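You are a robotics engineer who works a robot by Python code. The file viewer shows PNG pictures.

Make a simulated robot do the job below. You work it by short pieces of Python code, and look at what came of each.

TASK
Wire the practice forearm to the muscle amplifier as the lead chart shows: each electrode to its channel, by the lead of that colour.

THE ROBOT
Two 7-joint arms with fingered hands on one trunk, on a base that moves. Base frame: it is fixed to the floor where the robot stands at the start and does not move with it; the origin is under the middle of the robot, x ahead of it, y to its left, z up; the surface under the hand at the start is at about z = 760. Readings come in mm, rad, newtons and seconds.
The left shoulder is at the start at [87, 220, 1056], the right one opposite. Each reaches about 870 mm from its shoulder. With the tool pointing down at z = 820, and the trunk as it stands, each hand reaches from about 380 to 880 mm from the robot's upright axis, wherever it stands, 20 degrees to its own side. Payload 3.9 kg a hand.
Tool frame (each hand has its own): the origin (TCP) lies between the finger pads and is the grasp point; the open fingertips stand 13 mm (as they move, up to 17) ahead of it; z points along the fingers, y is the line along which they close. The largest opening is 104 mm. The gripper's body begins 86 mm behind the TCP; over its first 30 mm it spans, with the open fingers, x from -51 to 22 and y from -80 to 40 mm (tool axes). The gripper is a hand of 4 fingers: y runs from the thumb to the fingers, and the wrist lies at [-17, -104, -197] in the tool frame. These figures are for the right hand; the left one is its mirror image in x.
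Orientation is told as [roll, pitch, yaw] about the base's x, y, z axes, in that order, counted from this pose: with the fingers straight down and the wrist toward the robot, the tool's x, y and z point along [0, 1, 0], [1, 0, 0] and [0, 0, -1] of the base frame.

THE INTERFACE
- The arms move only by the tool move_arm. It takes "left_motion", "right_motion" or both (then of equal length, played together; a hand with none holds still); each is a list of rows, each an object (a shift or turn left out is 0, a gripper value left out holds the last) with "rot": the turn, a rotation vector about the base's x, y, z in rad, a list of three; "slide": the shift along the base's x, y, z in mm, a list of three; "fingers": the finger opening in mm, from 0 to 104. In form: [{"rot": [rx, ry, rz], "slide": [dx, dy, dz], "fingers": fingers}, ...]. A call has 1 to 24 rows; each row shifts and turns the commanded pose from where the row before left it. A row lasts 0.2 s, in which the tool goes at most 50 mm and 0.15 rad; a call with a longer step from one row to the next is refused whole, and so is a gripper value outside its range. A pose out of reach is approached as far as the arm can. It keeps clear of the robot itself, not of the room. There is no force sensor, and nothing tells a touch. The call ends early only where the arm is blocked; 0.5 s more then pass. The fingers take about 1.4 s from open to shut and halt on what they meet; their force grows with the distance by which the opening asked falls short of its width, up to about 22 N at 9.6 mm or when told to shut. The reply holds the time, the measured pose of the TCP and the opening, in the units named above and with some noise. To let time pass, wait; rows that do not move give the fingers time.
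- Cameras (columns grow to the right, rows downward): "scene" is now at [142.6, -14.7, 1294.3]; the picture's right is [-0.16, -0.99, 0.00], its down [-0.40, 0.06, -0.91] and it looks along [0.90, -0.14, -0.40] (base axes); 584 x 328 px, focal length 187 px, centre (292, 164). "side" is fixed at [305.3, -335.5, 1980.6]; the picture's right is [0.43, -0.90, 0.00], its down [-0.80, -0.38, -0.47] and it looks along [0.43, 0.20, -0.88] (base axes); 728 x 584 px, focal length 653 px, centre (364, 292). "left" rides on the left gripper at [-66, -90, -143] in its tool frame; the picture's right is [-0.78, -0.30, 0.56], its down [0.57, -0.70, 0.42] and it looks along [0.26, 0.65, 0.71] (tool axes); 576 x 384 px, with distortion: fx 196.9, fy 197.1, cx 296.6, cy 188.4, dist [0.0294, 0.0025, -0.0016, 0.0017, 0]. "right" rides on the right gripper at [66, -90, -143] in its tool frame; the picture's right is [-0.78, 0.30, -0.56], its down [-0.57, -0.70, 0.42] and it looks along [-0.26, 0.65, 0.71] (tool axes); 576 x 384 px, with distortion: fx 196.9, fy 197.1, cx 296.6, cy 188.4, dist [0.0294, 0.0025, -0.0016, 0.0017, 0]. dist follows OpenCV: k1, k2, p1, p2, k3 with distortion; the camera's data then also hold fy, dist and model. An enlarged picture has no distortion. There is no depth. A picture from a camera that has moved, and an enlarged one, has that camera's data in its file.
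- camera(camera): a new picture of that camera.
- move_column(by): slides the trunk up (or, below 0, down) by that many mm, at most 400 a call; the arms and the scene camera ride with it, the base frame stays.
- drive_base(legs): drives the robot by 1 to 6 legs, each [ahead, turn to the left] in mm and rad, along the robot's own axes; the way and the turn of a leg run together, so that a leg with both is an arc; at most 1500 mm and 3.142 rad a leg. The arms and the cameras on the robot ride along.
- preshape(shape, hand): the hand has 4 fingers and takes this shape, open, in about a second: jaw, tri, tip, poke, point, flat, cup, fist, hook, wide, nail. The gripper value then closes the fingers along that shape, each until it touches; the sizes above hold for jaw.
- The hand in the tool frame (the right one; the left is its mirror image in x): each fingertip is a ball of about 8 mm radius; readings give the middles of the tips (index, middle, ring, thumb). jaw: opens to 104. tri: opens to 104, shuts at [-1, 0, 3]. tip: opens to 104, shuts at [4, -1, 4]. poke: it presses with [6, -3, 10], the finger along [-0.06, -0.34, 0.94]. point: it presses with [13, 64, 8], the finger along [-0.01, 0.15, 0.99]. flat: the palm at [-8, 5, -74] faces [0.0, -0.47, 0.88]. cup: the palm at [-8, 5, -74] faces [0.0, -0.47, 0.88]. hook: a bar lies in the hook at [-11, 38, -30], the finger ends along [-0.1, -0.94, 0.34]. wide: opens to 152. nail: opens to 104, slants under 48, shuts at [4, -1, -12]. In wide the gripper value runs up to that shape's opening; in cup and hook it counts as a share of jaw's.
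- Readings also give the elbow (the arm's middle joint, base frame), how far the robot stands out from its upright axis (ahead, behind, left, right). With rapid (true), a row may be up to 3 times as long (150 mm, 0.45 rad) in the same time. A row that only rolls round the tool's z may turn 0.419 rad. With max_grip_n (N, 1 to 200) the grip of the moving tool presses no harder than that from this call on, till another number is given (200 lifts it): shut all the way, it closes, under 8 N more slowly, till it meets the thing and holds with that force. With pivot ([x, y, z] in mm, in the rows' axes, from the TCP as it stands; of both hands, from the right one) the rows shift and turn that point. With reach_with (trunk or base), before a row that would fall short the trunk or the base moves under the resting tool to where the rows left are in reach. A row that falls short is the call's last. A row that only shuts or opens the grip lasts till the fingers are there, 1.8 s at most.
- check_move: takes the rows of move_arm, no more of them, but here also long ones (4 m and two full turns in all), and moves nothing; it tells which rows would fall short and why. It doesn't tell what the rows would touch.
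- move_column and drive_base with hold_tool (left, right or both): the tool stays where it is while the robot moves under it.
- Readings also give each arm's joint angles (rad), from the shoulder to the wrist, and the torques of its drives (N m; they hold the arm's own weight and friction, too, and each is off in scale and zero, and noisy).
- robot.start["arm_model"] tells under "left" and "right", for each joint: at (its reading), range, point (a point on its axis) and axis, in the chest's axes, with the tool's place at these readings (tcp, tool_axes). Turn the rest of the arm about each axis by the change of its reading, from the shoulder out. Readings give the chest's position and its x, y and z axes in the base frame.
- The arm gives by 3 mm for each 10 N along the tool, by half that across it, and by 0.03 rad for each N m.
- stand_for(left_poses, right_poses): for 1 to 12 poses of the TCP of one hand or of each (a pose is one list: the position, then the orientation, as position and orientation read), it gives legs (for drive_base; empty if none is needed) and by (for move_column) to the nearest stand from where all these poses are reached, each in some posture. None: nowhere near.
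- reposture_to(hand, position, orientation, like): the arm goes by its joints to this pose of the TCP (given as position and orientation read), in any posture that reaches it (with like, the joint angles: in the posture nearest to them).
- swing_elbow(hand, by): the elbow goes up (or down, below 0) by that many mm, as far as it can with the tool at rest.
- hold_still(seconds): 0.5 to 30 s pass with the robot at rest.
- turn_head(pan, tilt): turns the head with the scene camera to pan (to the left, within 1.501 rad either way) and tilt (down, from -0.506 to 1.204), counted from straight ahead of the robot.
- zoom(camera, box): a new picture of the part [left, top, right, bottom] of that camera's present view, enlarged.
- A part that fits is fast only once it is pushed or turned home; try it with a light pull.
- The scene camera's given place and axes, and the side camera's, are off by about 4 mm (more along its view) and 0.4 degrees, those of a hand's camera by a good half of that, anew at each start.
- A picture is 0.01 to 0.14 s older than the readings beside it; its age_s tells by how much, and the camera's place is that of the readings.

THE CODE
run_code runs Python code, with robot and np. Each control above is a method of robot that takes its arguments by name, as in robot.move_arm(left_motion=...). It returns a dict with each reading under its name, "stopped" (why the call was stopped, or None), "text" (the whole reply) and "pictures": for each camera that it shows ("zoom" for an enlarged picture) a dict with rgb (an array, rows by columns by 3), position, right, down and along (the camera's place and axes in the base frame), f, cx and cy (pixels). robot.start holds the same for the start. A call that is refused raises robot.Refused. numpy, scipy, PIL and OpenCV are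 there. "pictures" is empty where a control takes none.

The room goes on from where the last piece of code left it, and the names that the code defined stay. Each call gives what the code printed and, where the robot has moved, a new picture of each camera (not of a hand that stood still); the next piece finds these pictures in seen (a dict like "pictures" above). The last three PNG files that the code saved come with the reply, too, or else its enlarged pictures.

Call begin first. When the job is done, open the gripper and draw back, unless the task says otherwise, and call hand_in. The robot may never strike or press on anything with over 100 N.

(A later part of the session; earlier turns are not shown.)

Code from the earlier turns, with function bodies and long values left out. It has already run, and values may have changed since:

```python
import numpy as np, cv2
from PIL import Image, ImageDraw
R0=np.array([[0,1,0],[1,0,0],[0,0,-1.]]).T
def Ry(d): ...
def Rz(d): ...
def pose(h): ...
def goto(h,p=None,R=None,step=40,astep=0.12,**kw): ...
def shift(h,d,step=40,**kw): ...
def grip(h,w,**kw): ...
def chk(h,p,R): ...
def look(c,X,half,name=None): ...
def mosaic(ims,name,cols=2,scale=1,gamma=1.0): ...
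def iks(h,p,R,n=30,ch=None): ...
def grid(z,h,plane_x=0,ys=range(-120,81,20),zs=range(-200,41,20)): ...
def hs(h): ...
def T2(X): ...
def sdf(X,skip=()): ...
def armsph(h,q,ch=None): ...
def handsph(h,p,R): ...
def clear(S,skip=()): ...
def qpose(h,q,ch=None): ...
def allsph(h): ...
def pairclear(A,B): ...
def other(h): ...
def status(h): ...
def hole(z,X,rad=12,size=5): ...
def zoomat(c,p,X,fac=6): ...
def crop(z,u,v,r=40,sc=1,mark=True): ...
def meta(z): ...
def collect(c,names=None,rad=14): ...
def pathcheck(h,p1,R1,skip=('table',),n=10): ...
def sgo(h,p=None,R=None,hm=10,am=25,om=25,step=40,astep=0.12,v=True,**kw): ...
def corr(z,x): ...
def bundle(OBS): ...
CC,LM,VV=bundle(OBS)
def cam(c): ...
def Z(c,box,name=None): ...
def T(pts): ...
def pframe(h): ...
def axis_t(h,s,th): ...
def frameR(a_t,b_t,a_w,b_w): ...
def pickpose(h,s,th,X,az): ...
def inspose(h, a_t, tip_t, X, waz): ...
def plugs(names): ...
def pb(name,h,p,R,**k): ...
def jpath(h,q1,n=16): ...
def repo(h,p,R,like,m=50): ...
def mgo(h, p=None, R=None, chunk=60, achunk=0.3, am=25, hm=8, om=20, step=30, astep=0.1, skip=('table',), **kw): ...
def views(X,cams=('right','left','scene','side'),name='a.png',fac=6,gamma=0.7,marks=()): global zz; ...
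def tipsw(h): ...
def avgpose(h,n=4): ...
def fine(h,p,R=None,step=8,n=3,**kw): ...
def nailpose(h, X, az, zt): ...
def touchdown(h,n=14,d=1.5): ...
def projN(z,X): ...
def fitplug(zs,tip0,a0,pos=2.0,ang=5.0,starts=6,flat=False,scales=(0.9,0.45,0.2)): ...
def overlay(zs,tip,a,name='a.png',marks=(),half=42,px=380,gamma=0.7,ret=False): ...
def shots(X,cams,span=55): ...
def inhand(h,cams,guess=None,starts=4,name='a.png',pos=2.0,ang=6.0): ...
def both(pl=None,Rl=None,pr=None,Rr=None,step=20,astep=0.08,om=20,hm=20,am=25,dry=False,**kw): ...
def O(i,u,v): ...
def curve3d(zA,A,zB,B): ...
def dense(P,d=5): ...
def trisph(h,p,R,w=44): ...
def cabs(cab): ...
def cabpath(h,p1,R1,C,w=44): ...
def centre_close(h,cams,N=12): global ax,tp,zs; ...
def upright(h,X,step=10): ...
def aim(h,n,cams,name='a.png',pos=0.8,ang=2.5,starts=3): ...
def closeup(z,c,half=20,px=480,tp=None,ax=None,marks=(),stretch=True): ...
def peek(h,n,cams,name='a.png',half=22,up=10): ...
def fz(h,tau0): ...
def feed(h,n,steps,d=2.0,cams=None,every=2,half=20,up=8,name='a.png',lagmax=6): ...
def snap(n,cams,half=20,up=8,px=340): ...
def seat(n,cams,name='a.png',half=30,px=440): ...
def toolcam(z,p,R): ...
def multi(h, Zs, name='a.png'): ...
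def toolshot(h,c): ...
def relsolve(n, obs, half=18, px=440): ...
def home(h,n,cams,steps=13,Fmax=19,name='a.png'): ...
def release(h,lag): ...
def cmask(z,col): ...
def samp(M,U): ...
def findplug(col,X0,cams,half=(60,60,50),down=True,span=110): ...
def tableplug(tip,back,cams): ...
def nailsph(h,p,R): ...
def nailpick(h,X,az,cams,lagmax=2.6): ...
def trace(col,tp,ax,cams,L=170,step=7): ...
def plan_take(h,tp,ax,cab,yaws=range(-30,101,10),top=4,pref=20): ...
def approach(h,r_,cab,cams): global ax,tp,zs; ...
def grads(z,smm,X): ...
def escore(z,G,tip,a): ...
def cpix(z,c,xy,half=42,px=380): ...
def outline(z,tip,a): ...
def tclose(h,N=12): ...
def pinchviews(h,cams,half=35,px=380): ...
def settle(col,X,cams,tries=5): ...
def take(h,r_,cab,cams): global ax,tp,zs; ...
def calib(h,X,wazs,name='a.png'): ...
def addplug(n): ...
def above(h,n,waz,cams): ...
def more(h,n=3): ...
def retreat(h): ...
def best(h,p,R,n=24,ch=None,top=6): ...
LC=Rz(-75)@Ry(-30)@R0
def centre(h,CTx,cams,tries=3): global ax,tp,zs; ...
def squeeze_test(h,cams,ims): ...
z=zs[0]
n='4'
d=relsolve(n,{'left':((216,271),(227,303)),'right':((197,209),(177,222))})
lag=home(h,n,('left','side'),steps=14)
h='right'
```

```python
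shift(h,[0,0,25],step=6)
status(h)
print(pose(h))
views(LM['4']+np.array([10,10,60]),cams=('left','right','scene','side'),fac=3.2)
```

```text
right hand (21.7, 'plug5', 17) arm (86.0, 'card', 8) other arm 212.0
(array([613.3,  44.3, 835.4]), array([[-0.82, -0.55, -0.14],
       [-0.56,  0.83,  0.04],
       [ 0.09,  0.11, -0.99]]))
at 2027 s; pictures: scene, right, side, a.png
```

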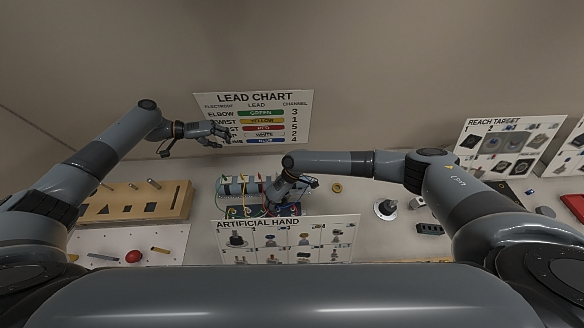

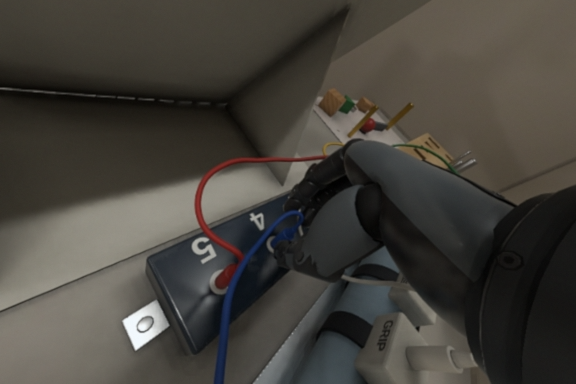

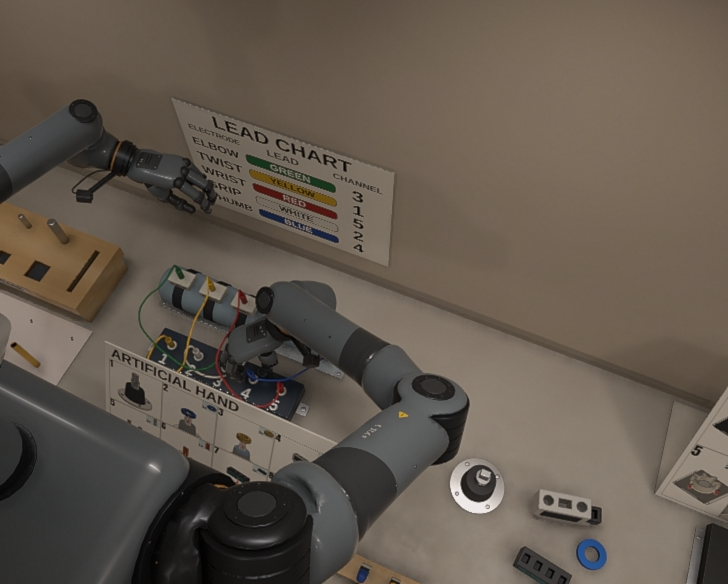

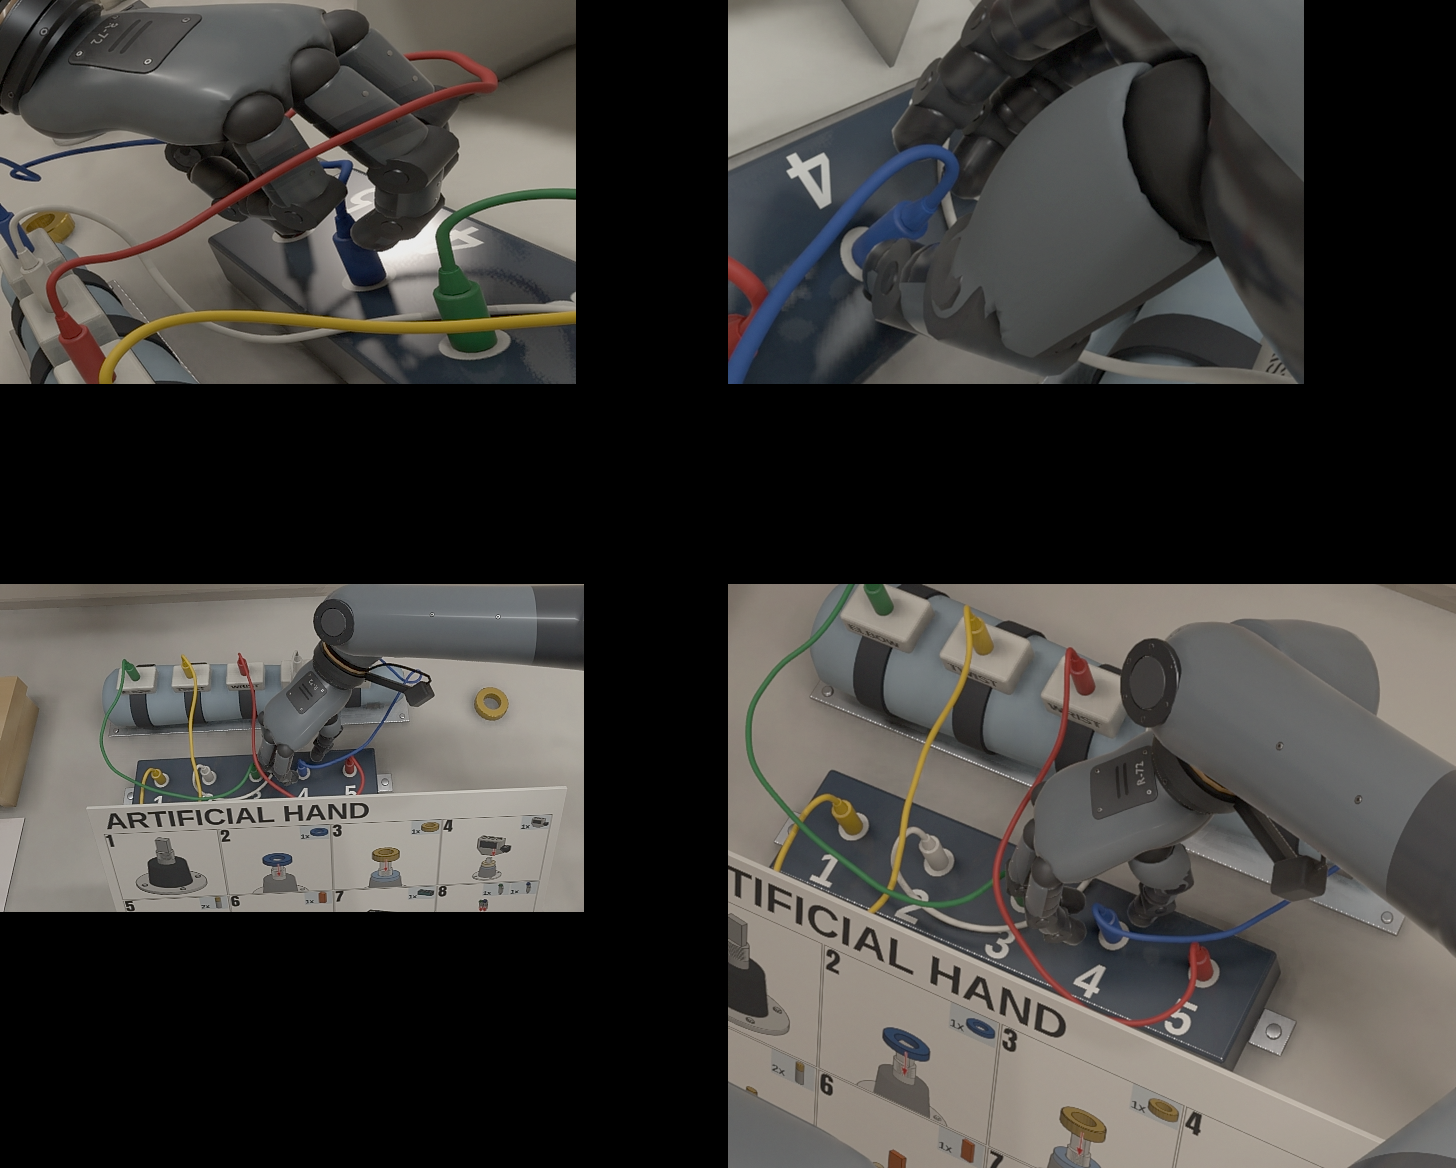

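```python
shift(h,[4,-4,25],step=6)
status(h)
print(pose(h)[0])
views(LM['4']+np.array([10,10,70]),cams=('left','right','scene','side'),fac=3.0)
```

```text
right hand (29.5, 'plug5', 16) arm (102.4, 'card', 9) other arm 207.8
[617.5  39.6 860.7]
at 2029 s; pictures: scene, right, side, a.png
```

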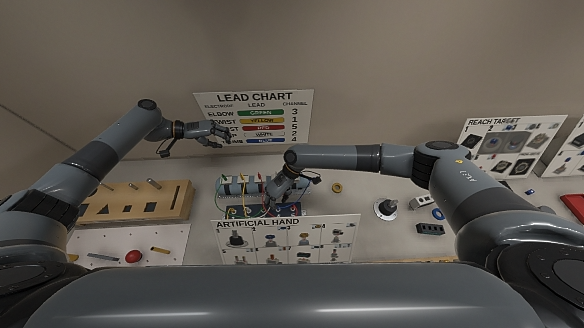

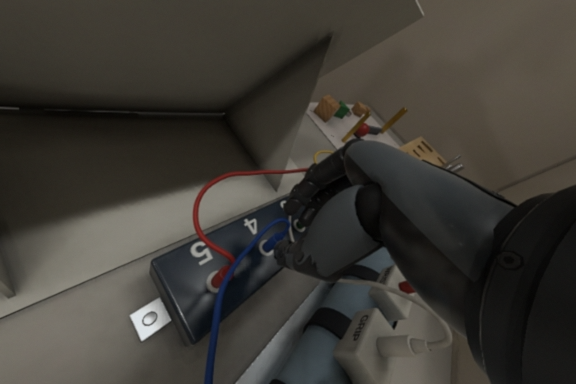

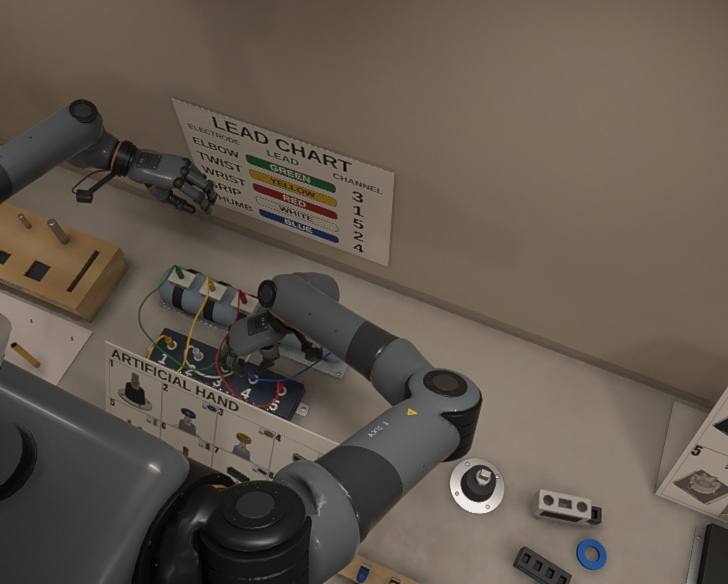

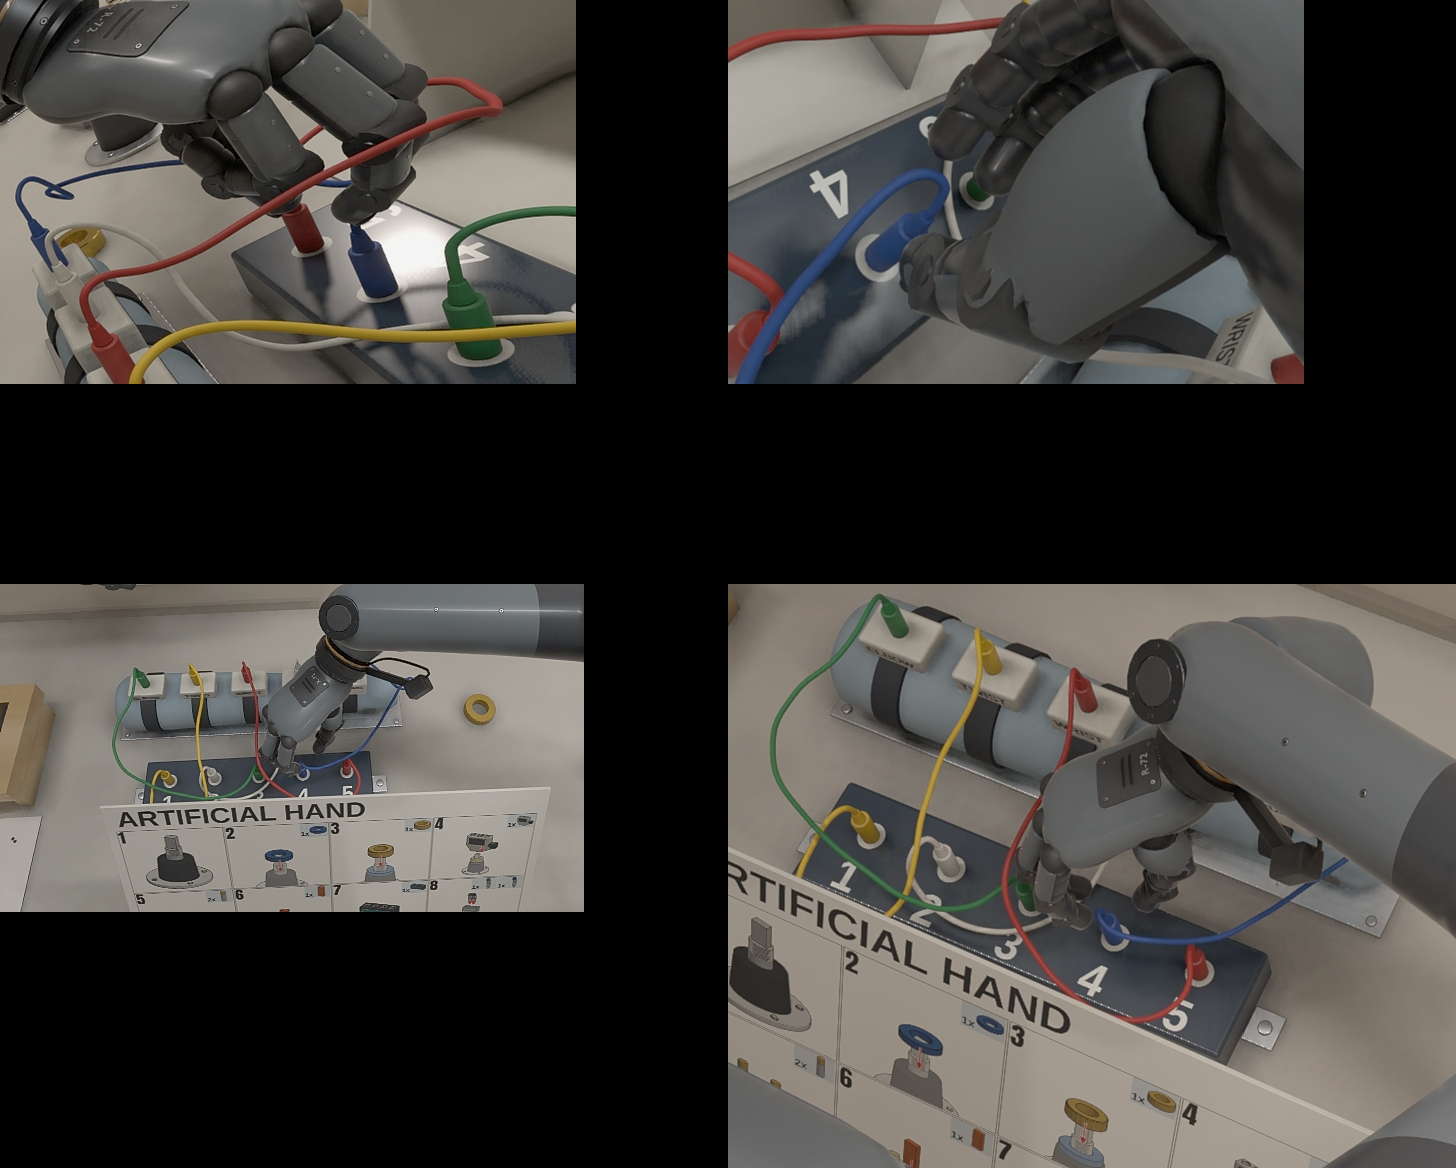

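```python
shift(h,[4,-6,40],step=10)
status(h)
addplug('4')
shift(h,[0,0,40],step=12)
print(pose(h)[0])
import inspect
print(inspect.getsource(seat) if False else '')
views(LM['4']+np.array([30,10,70]),cams=('left','right','scene','side'),fac=2.6)
```

```text
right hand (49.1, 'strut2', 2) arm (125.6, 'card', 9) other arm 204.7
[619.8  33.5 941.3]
at 2031 s; pictures: scene, right, side, a.png
```

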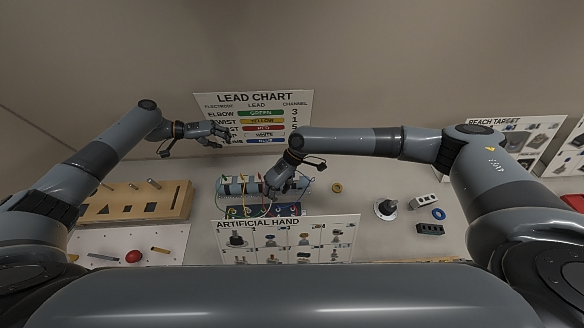

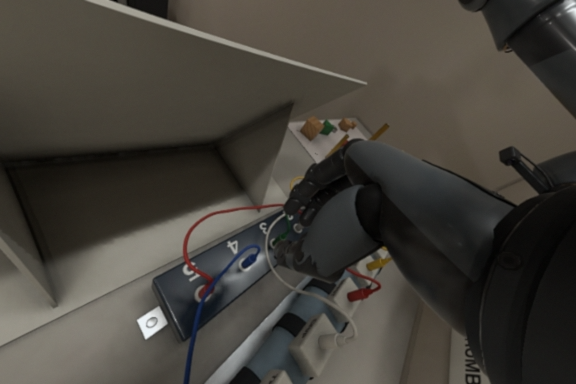

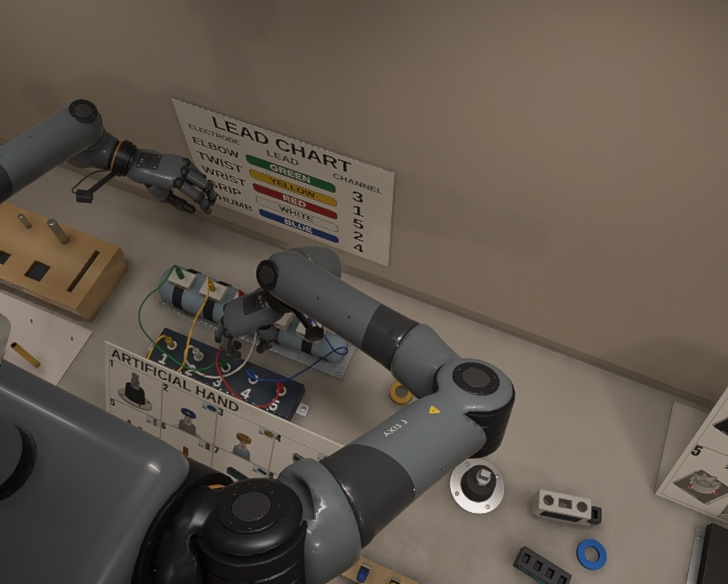

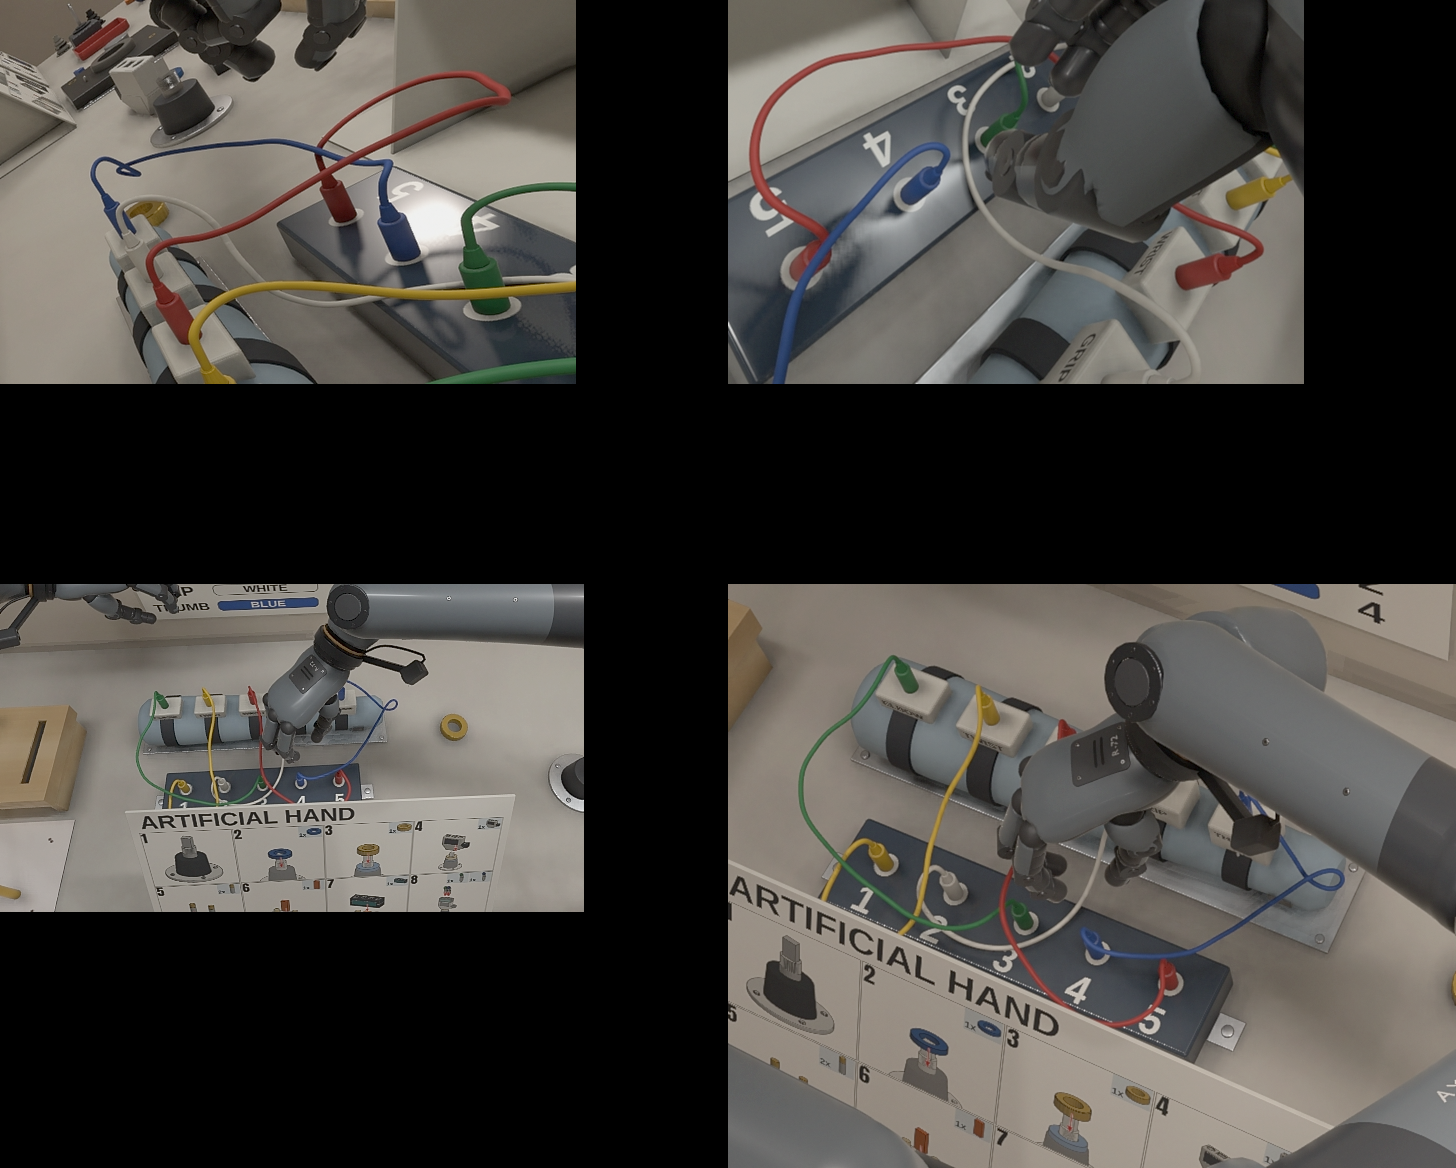

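```python
print(seat('4',('left','right','side','scene')))
```

```text
4 left gap 7.25 (-0.5, 0.5) score 17
4 right gap 0.25 (0, -0.5) score 54
4 side gap 2.00 (-0.5, -0.5) score 36
4 scene gap 0.00 (0, 0.5) score 36
[<PIL.Image.Image image mode=RGB size=440x440 at 0x7F0B4CE86AD0>, <PIL.Image.Image image mode=RGB size=440x440 at 0x7F0B4CE84370>, <PIL.Image.Image image mode=RGB size=440x440 at 0x7F0B4CE86990>, <PIL.Image.Image image mode=RGB size=440x440 at 0x7F0B4CE85130>]
at 2031 s; pictures: a.png
```

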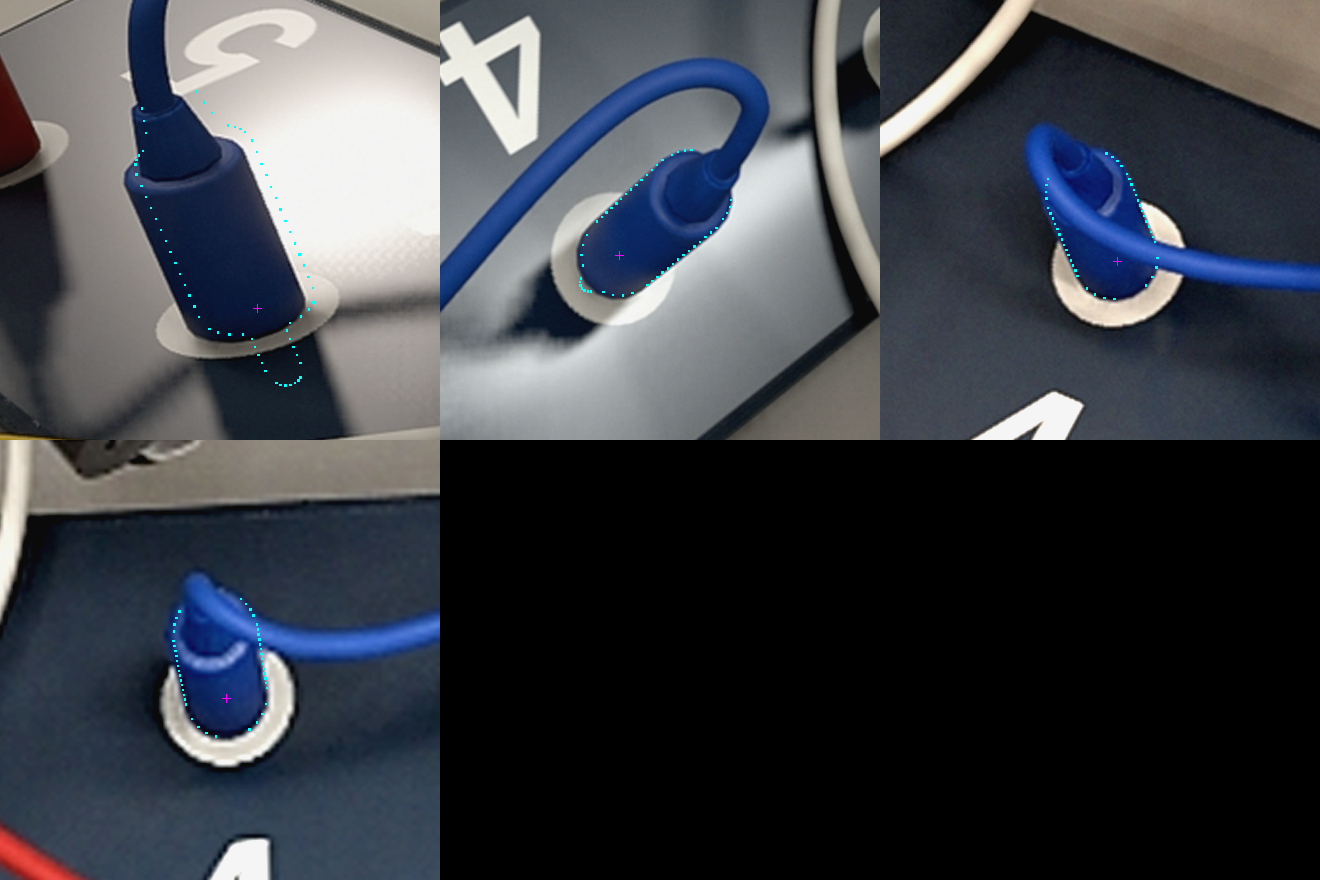

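```python
shift(h,[10,-10,85],step=20)
status(h)
print(pose(h)[0])
RC=Rz(74)@Ry(-25)@R0
print(pathcheck(h,np.array([720,-150,1040.]),RC))
print(pathcheck(h,np.array([800,-190,1000.]),RC))
```

```text
right hand (80.5, 'card', 2) arm (164.0, 'wall', 14) other arm 216.7
[ 631.3   23.5 1024.7]
((90.3, 'card', 1), (164.9, 'wall', 14), 224.7, array([ 0.64,  1.44, -0.95,  2.03,  2.46, -0.54, -1.31]))
((79.9, 'wall', 15), (117.9, 'wall', 14), 222.4, array([ 0.69,  1.2 , -0.93,  1.58,  2.46, -0.78, -1.43]))
at 2033 s; pictures: scene, right, side
```

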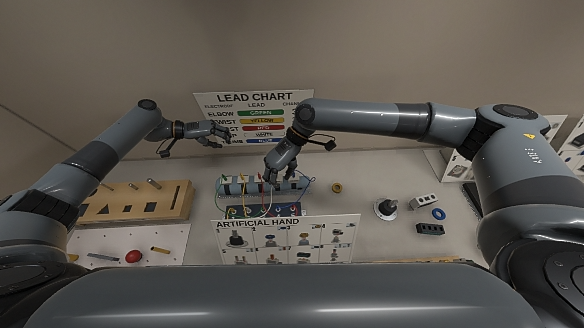

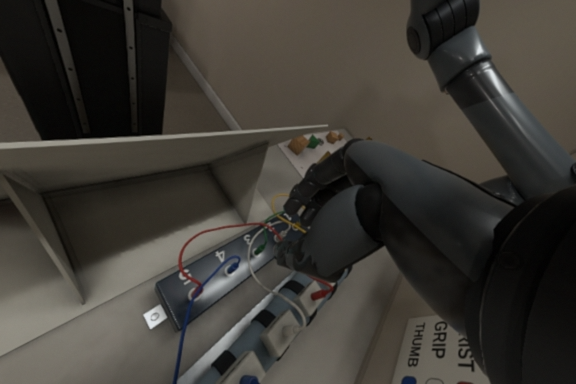

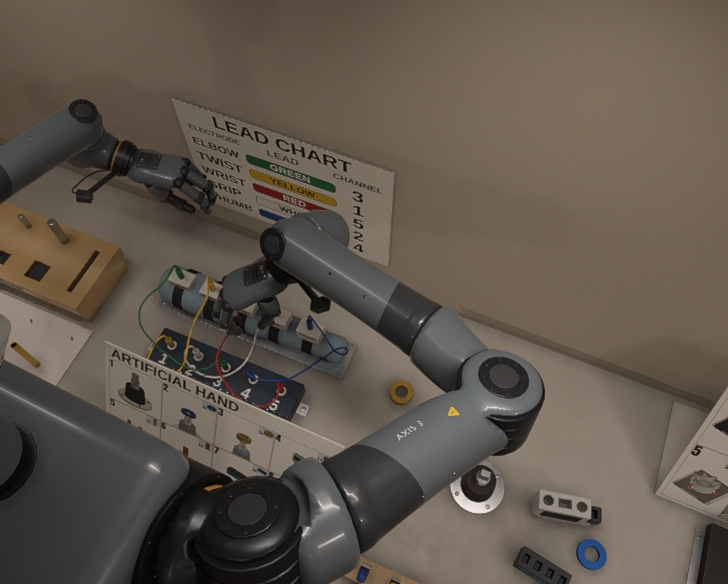

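```python
mgo(h,np.array([720,-130,1040.]),RC)
mgo(h,np.array([800,-110,1000.]),RC)
status(h)
def insp(names,cams,name,half=26,px=300):
    ims=[]
    for c in cams:
        for n in names:
            X=LM[n]+np.array([0,0,14.])
            z=shots(X,(c,),span=70)
            zz=z[c] if isinstance(z,dict) else z[0]
            ims.append(closeup(zz,X,half=half,px=px))
    mosaic(ims,name,cols=len(names))
try:
    insp(['elbow','twist','wrist','grip','thumb'],('left','right','side'),'a.png')
except Exception as e:
    import traceback; traceback.print_exc()
```

```text
right [720.3, -129.1, 1042.6] [  0.5 -25.1  74. ] w 25.6 q [0.675, 1.421, -0.988, 2.063, 2.396, -0.499, -1.225] elb [431.5, -490.5, 1327.0] chest [242.7, 0.1, 1348.0]
right hand (121.7, 'card', 28) arm (192.9, 'card', 14) other arm 320.1
right [800.4, -110.9, 1000.5] [ -0.3 -25.   73.8] w 25.6 q [0.756, 1.112, -1.026, 1.696, 2.293, -0.588, -1.244] elb [488.1, -448.5, 1267.9] chest [240.8, -0.3, 1350.0]
right hand (76.4, 'wall', 15) arm (121.9, 'wall', 14) other arm 301.9
right hand (76.4, 'wall', 15) arm (121.9, 'wall', 14) other arm 301.9
at 2039 s; pictures: scene, right, side, a.png
```

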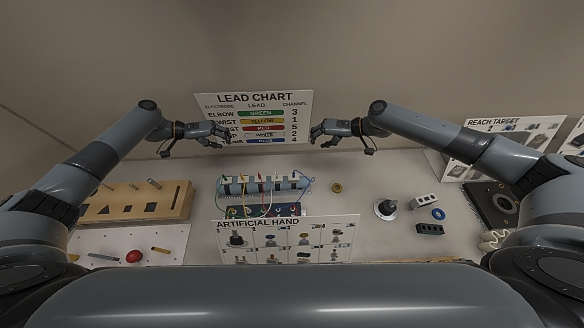

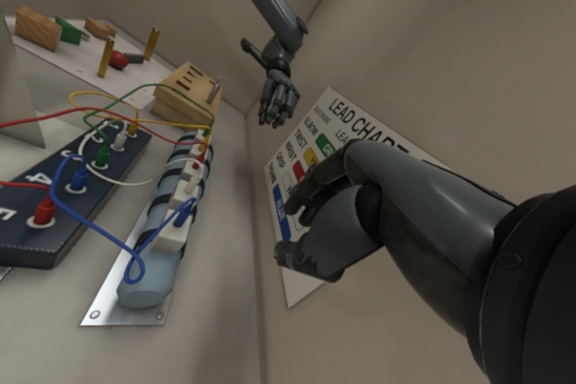

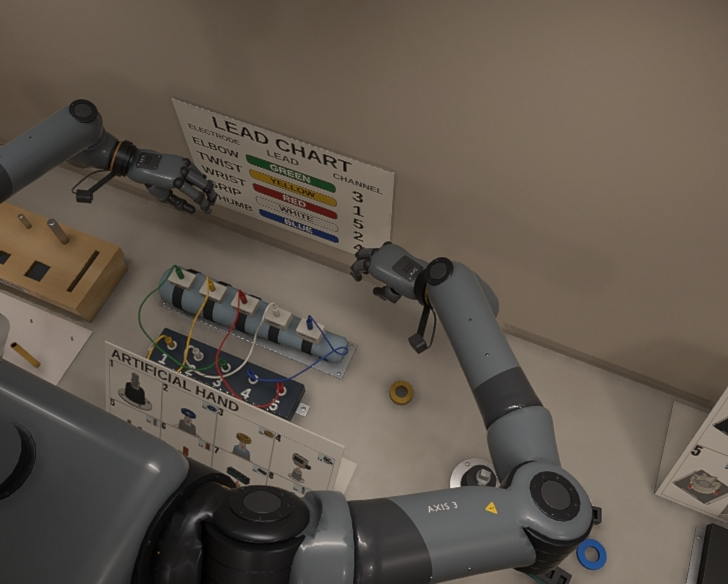

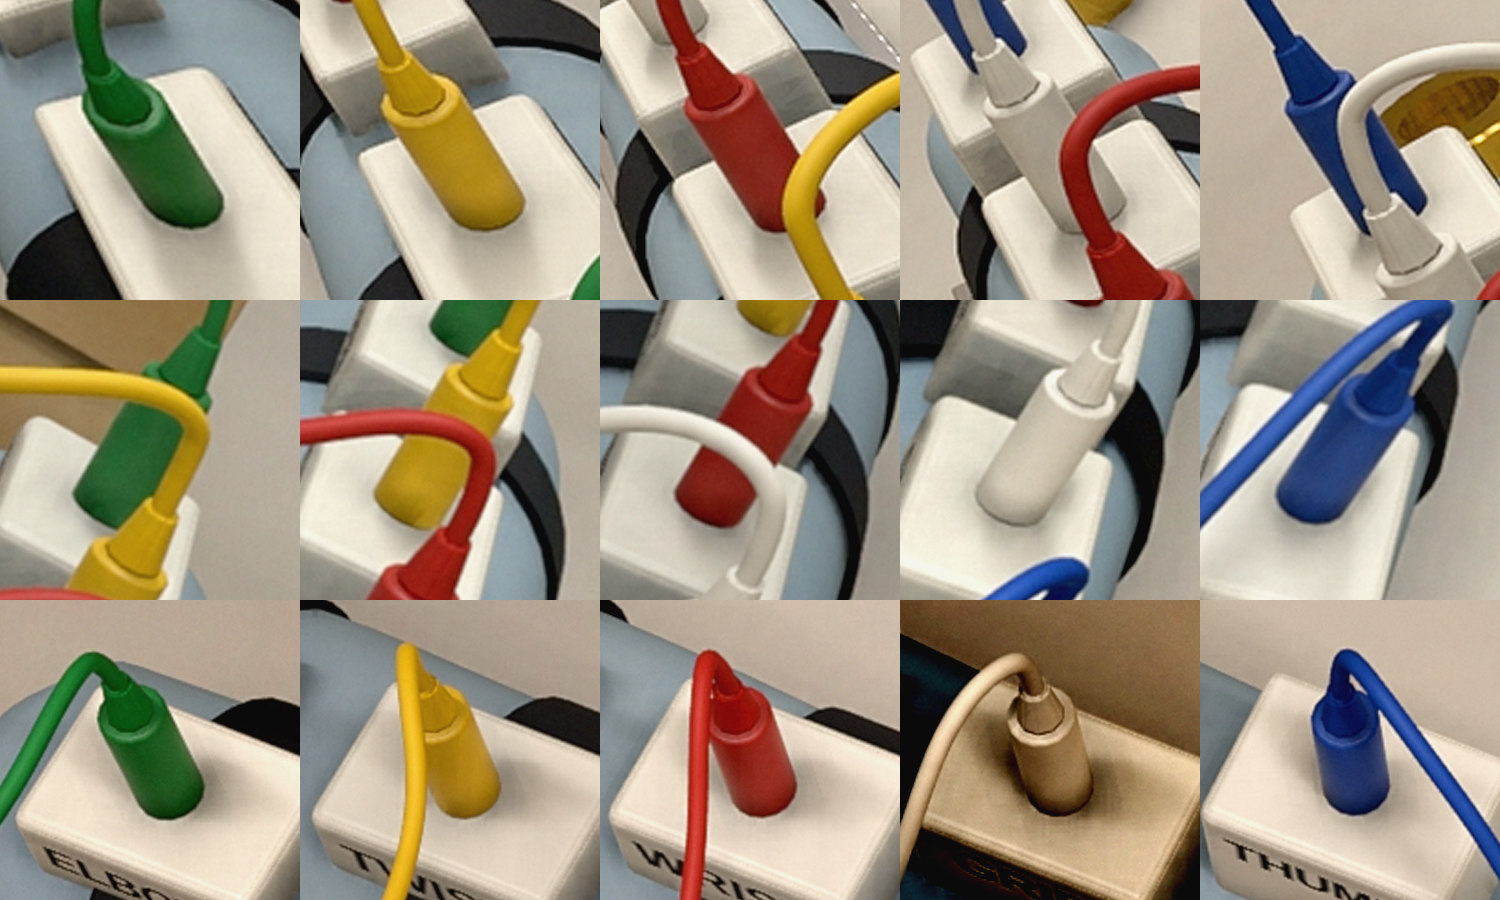

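```python
insp(['1','2','3','4','5'],('left','right','side','scene'),'a.png')
z=robot.zoom(camera='side',box=[130,90,410,430])
from PIL import Image
Image.fromarray(z['pictures']['zoom']['rgb']).save('b.png')
z=robot.zoom(camera='side',box=[130,250,370,440])
Image.fromarray(z['pictures']['zoom']['rgb']).resize((1456,1168),Image.LANCZOS).save('c.png')
```

```text
Traceback (most recent call last):
  File "code217", line 1, in <module>
    insp(['1','2','3','4','5'],('left','right','side','scene'),'a.png')
    ~~~~^^^^^^^^^^^^^^^^^^^^^^^^^^^^^^^^^^^^^^^^^^^^^^^^^^^^^^^^^^^^^^^
  File "code216", line 11, in insp
    ims.append(closeup(zz,X,half=half,px=px))
               ~~~~~~~^^^^^^^^^^^^^^^^^^^^^^
TypeError: 'NoneType' object is not subscriptable
at 2039 s; pictures: none, as the robot has not moved
```

```python
from PIL import Image
def insp(names,cams,name,half=26,px=300):
    ims=[]
    for c in cams:
        for n in names:
            X=LM[n]+np.array([0,0,14.])
            try:
                z=shots(X,(c,),span=70)
                zz=z[c] if isinstance(z,dict) else z[0]
                ims.append(closeup(zz,X,half=half,px=px))
            except Exception as e:
                print(c,n,e); ims.append(Image.new('RGB',(px,px)))
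    mosaic(ims,name,cols=len(names))
insp(['1','2','3','4','5'],('left','right','side','scene'),'a.png')
z=robot.zoom(camera='side',box=[130,90,410,430])
Image.fromarray(z['pictures']['zoom']['rgb']).save('b.png')
z=robot.zoom(camera='side',box=[130,250,370,440])
Image.fromarray(z['pictures']['zoom']['rgb']).resize((1456,1168),Image.LANCZOS).save('c.png')
```

```text
left 1 'NoneType' object is not subscriptable
left 2 'NoneType' object is not subscriptable
at 2039 s; pictures: a.png, b.png, c.png
```

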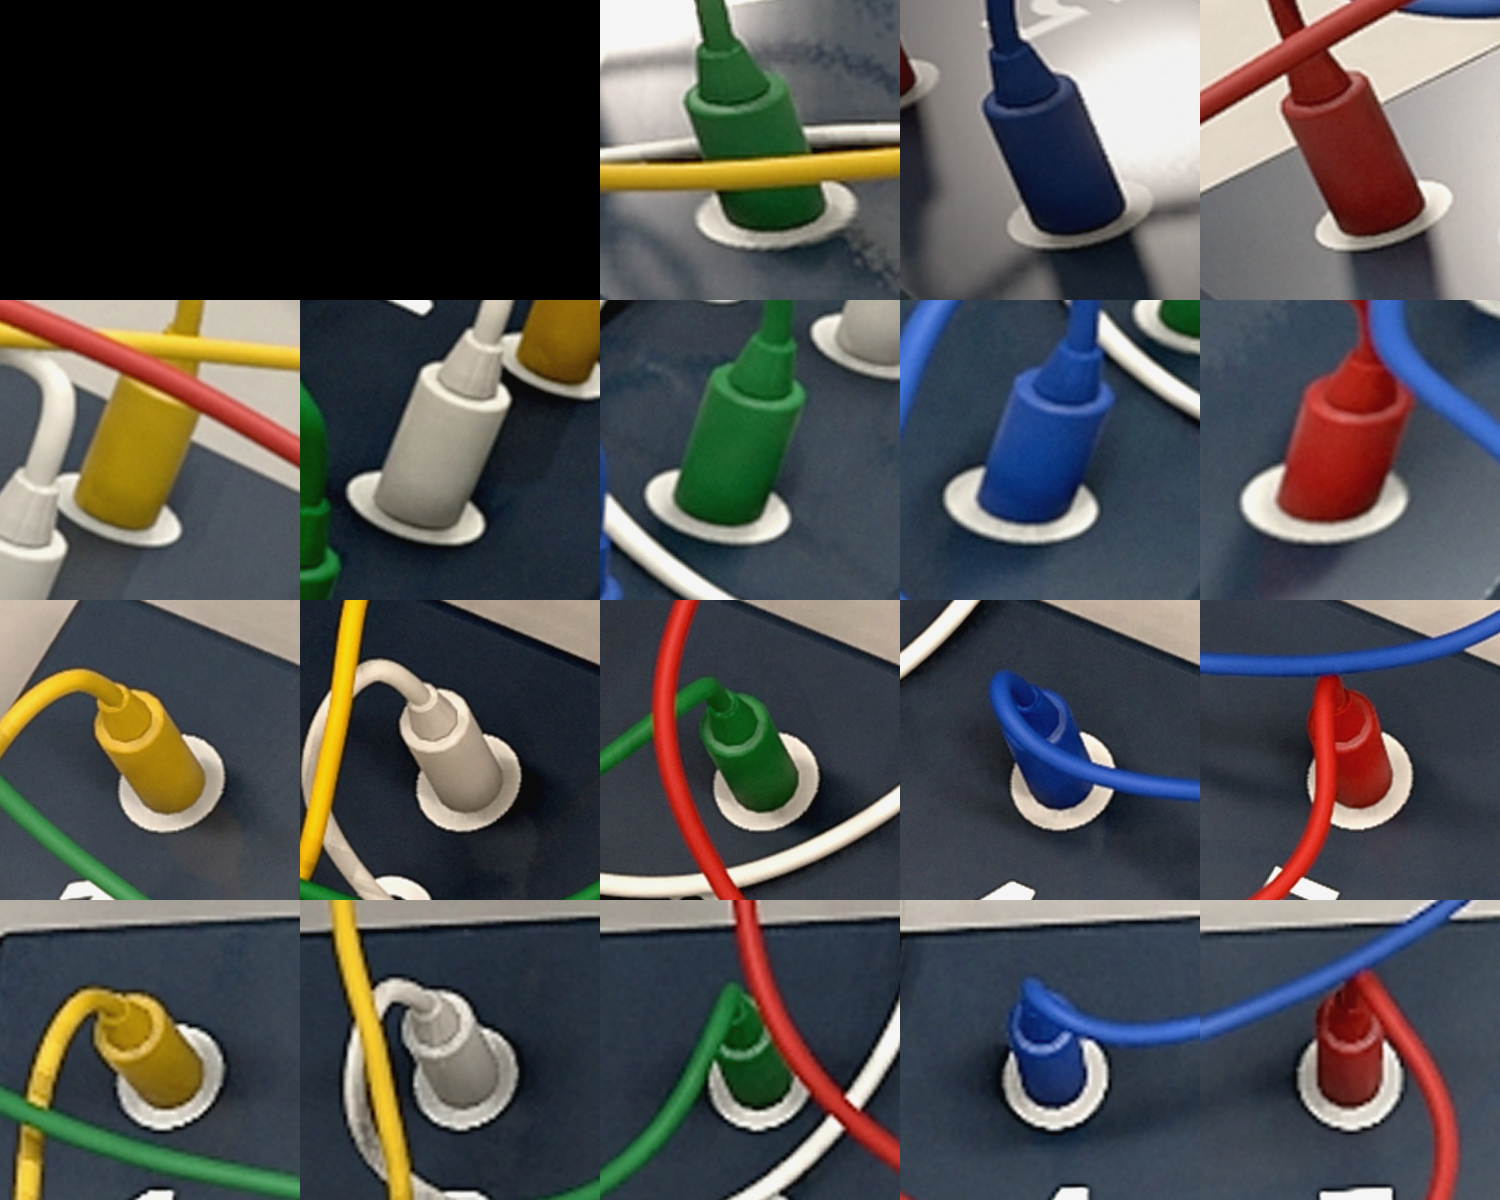

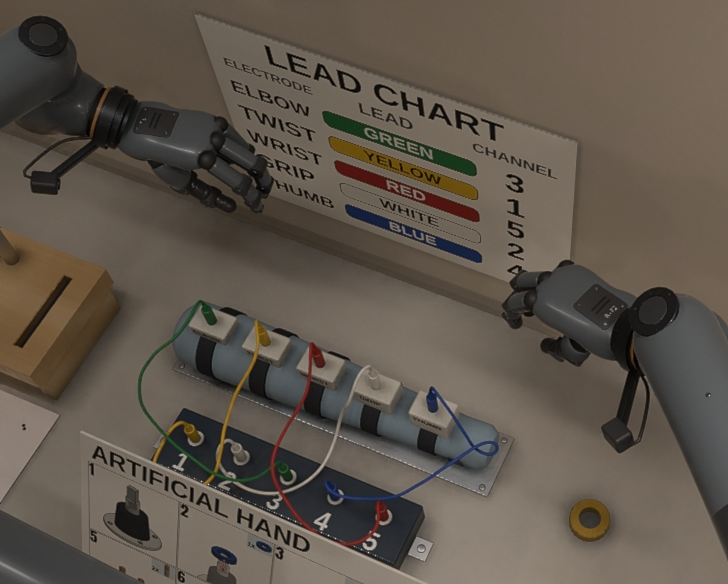

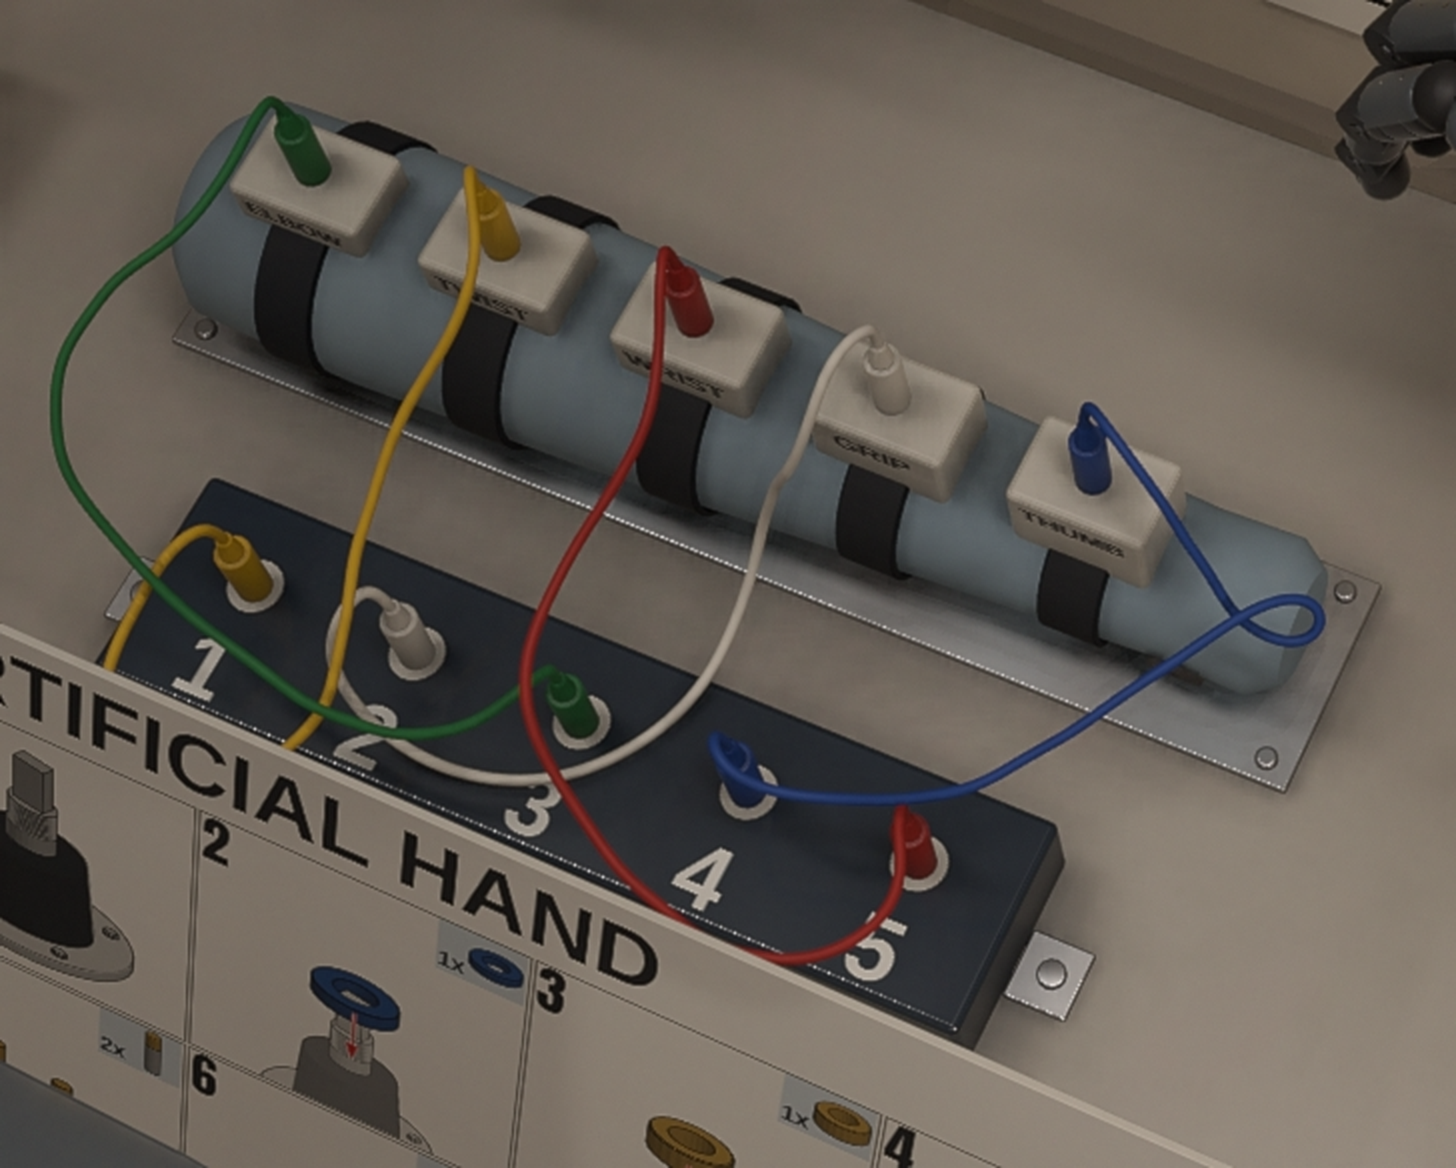

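```python
print(pathcheck('right',np.array([760,-200,1080.]),RC))
print(pathcheck('left',np.array([770,320,1080.]),LC))
print(pathcheck('right',np.array([720,-280,1120.]),Rz(55)@Ry(-20)@R0))
print(pathcheck('left',np.array([720,350,1120.]),Rz(-55)@Ry(-20)@R0))
```

```text
((80.8, 'wall', 15), (125.5, 'wall', 14), 311.5, array([ 0.64,  1.46, -0.83,  1.87,  2.53, -0.75, -1.32]))
((47.9, 'wall', 15), (69.2, 'wall', 14), 308.3, array([ 0.33,  1.3 , -0.37,  1.5 ,  2.5 , -1.2 , -1.48]))
((85.2, 'wall', 13), (135.4, 'wall', 14), 319.8, array([ 0.55,  1.91, -0.81,  2.11,  2.8 , -0.5 , -1.3 ]))
((53.0, 'wall', 15), (80.3, 'wall', 14), 310.7, array([-0.48,  1.85,  0.21,  1.87,  2.83, -0.71, -1.4 ]))
at 2039 s; pictures: none, as the robot has not moved
```

```python
mgo('right',np.array([750,-200,1090.]),RC)
mgo('left',np.array([760,320,1090.]),LC)
mgo('right',np.array([720,-270,1120.]),Rz(58)@Ry(-20)@R0)
mgo('left',np.array([720,350,1120.]),Rz(-58)@Ry(-22)@R0)
grip('right',80); grip('left',80)
r=robot.hold_still(seconds=5)
s=robot.camera(camera='side')['pictures']['side']['rgb']
s0=robot.start['pictures']['side']['rgb']
im=np.hstack([s0,s])
Image.fromarray((255*(im/255.)**0.75).astype(np.uint8)).save('b.png')
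insp(['elbow','twist','wrist','grip','thumb'],('side','scene'),'a.png')
insp(['1','2','3','4','5'],('side','scene'),'c.png')
status('left'); status('right')
```

```text
right [749.7, -199.1, 1088.7] [  0.1 -24.8  74. ] w 25.6 q [0.627, 1.508, -0.813, 1.925, 2.553, -0.73, -1.314] elb [415.6, -499.7, 1347.1] chest [241.8, -0.4, 1349.6]
right hand (130.4, 'wall', 15) arm (172.9, 'wall', 14) other arm 320.2
left [760.9, 320.2, 1088.9] [  0.6 -29.8 -75.5] w 27.8 q [0.283, 1.347, -0.326, 1.553, 2.522, -1.183, -1.466] elb [388.6, 499.2, 1289.8] chest [241.2, -1.6, 1348.1]
left hand (95.5, 'wall', 15) arm (118.6, 'wall', 14) other arm 320.8
right [720.1, -269.3, 1119.0] [  0.  -20.2  58.4] w 25.6 q [0.494, 1.876, -0.737, 2.1, 2.766, -0.541, -1.299] elb [350.1, -500.1, 1432.2] chest [242.2, -0.8, 1347.6]
right hand (163.8, 'wall', 13) arm (237.8, 'wall', 13) other arm 321.2
left [719.3, 350.3, 1120.4] [ -0.3 -22.1 -58. ] w 27.8 q [-0.33, 1.508, 0.23, 1.902, 2.416, -0.888, -1.164] elb [301.7, 516.1, 1334.6] chest [241.3, 0.5, 1350.6]
left hand (135.8, 'wall', 13) arm (204.9, 'wall', 14) other arm 321.3
left hand (135.9, 'wall', 13) arm (205.6, 'wall', 14) other arm 321.3
right hand (163.9, 'wall', 13) arm (239.5, 'wall', 13) other arm 321.3
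at 2055 s; pictures: scene, right, left, side, b.png, a.png, c.png
```

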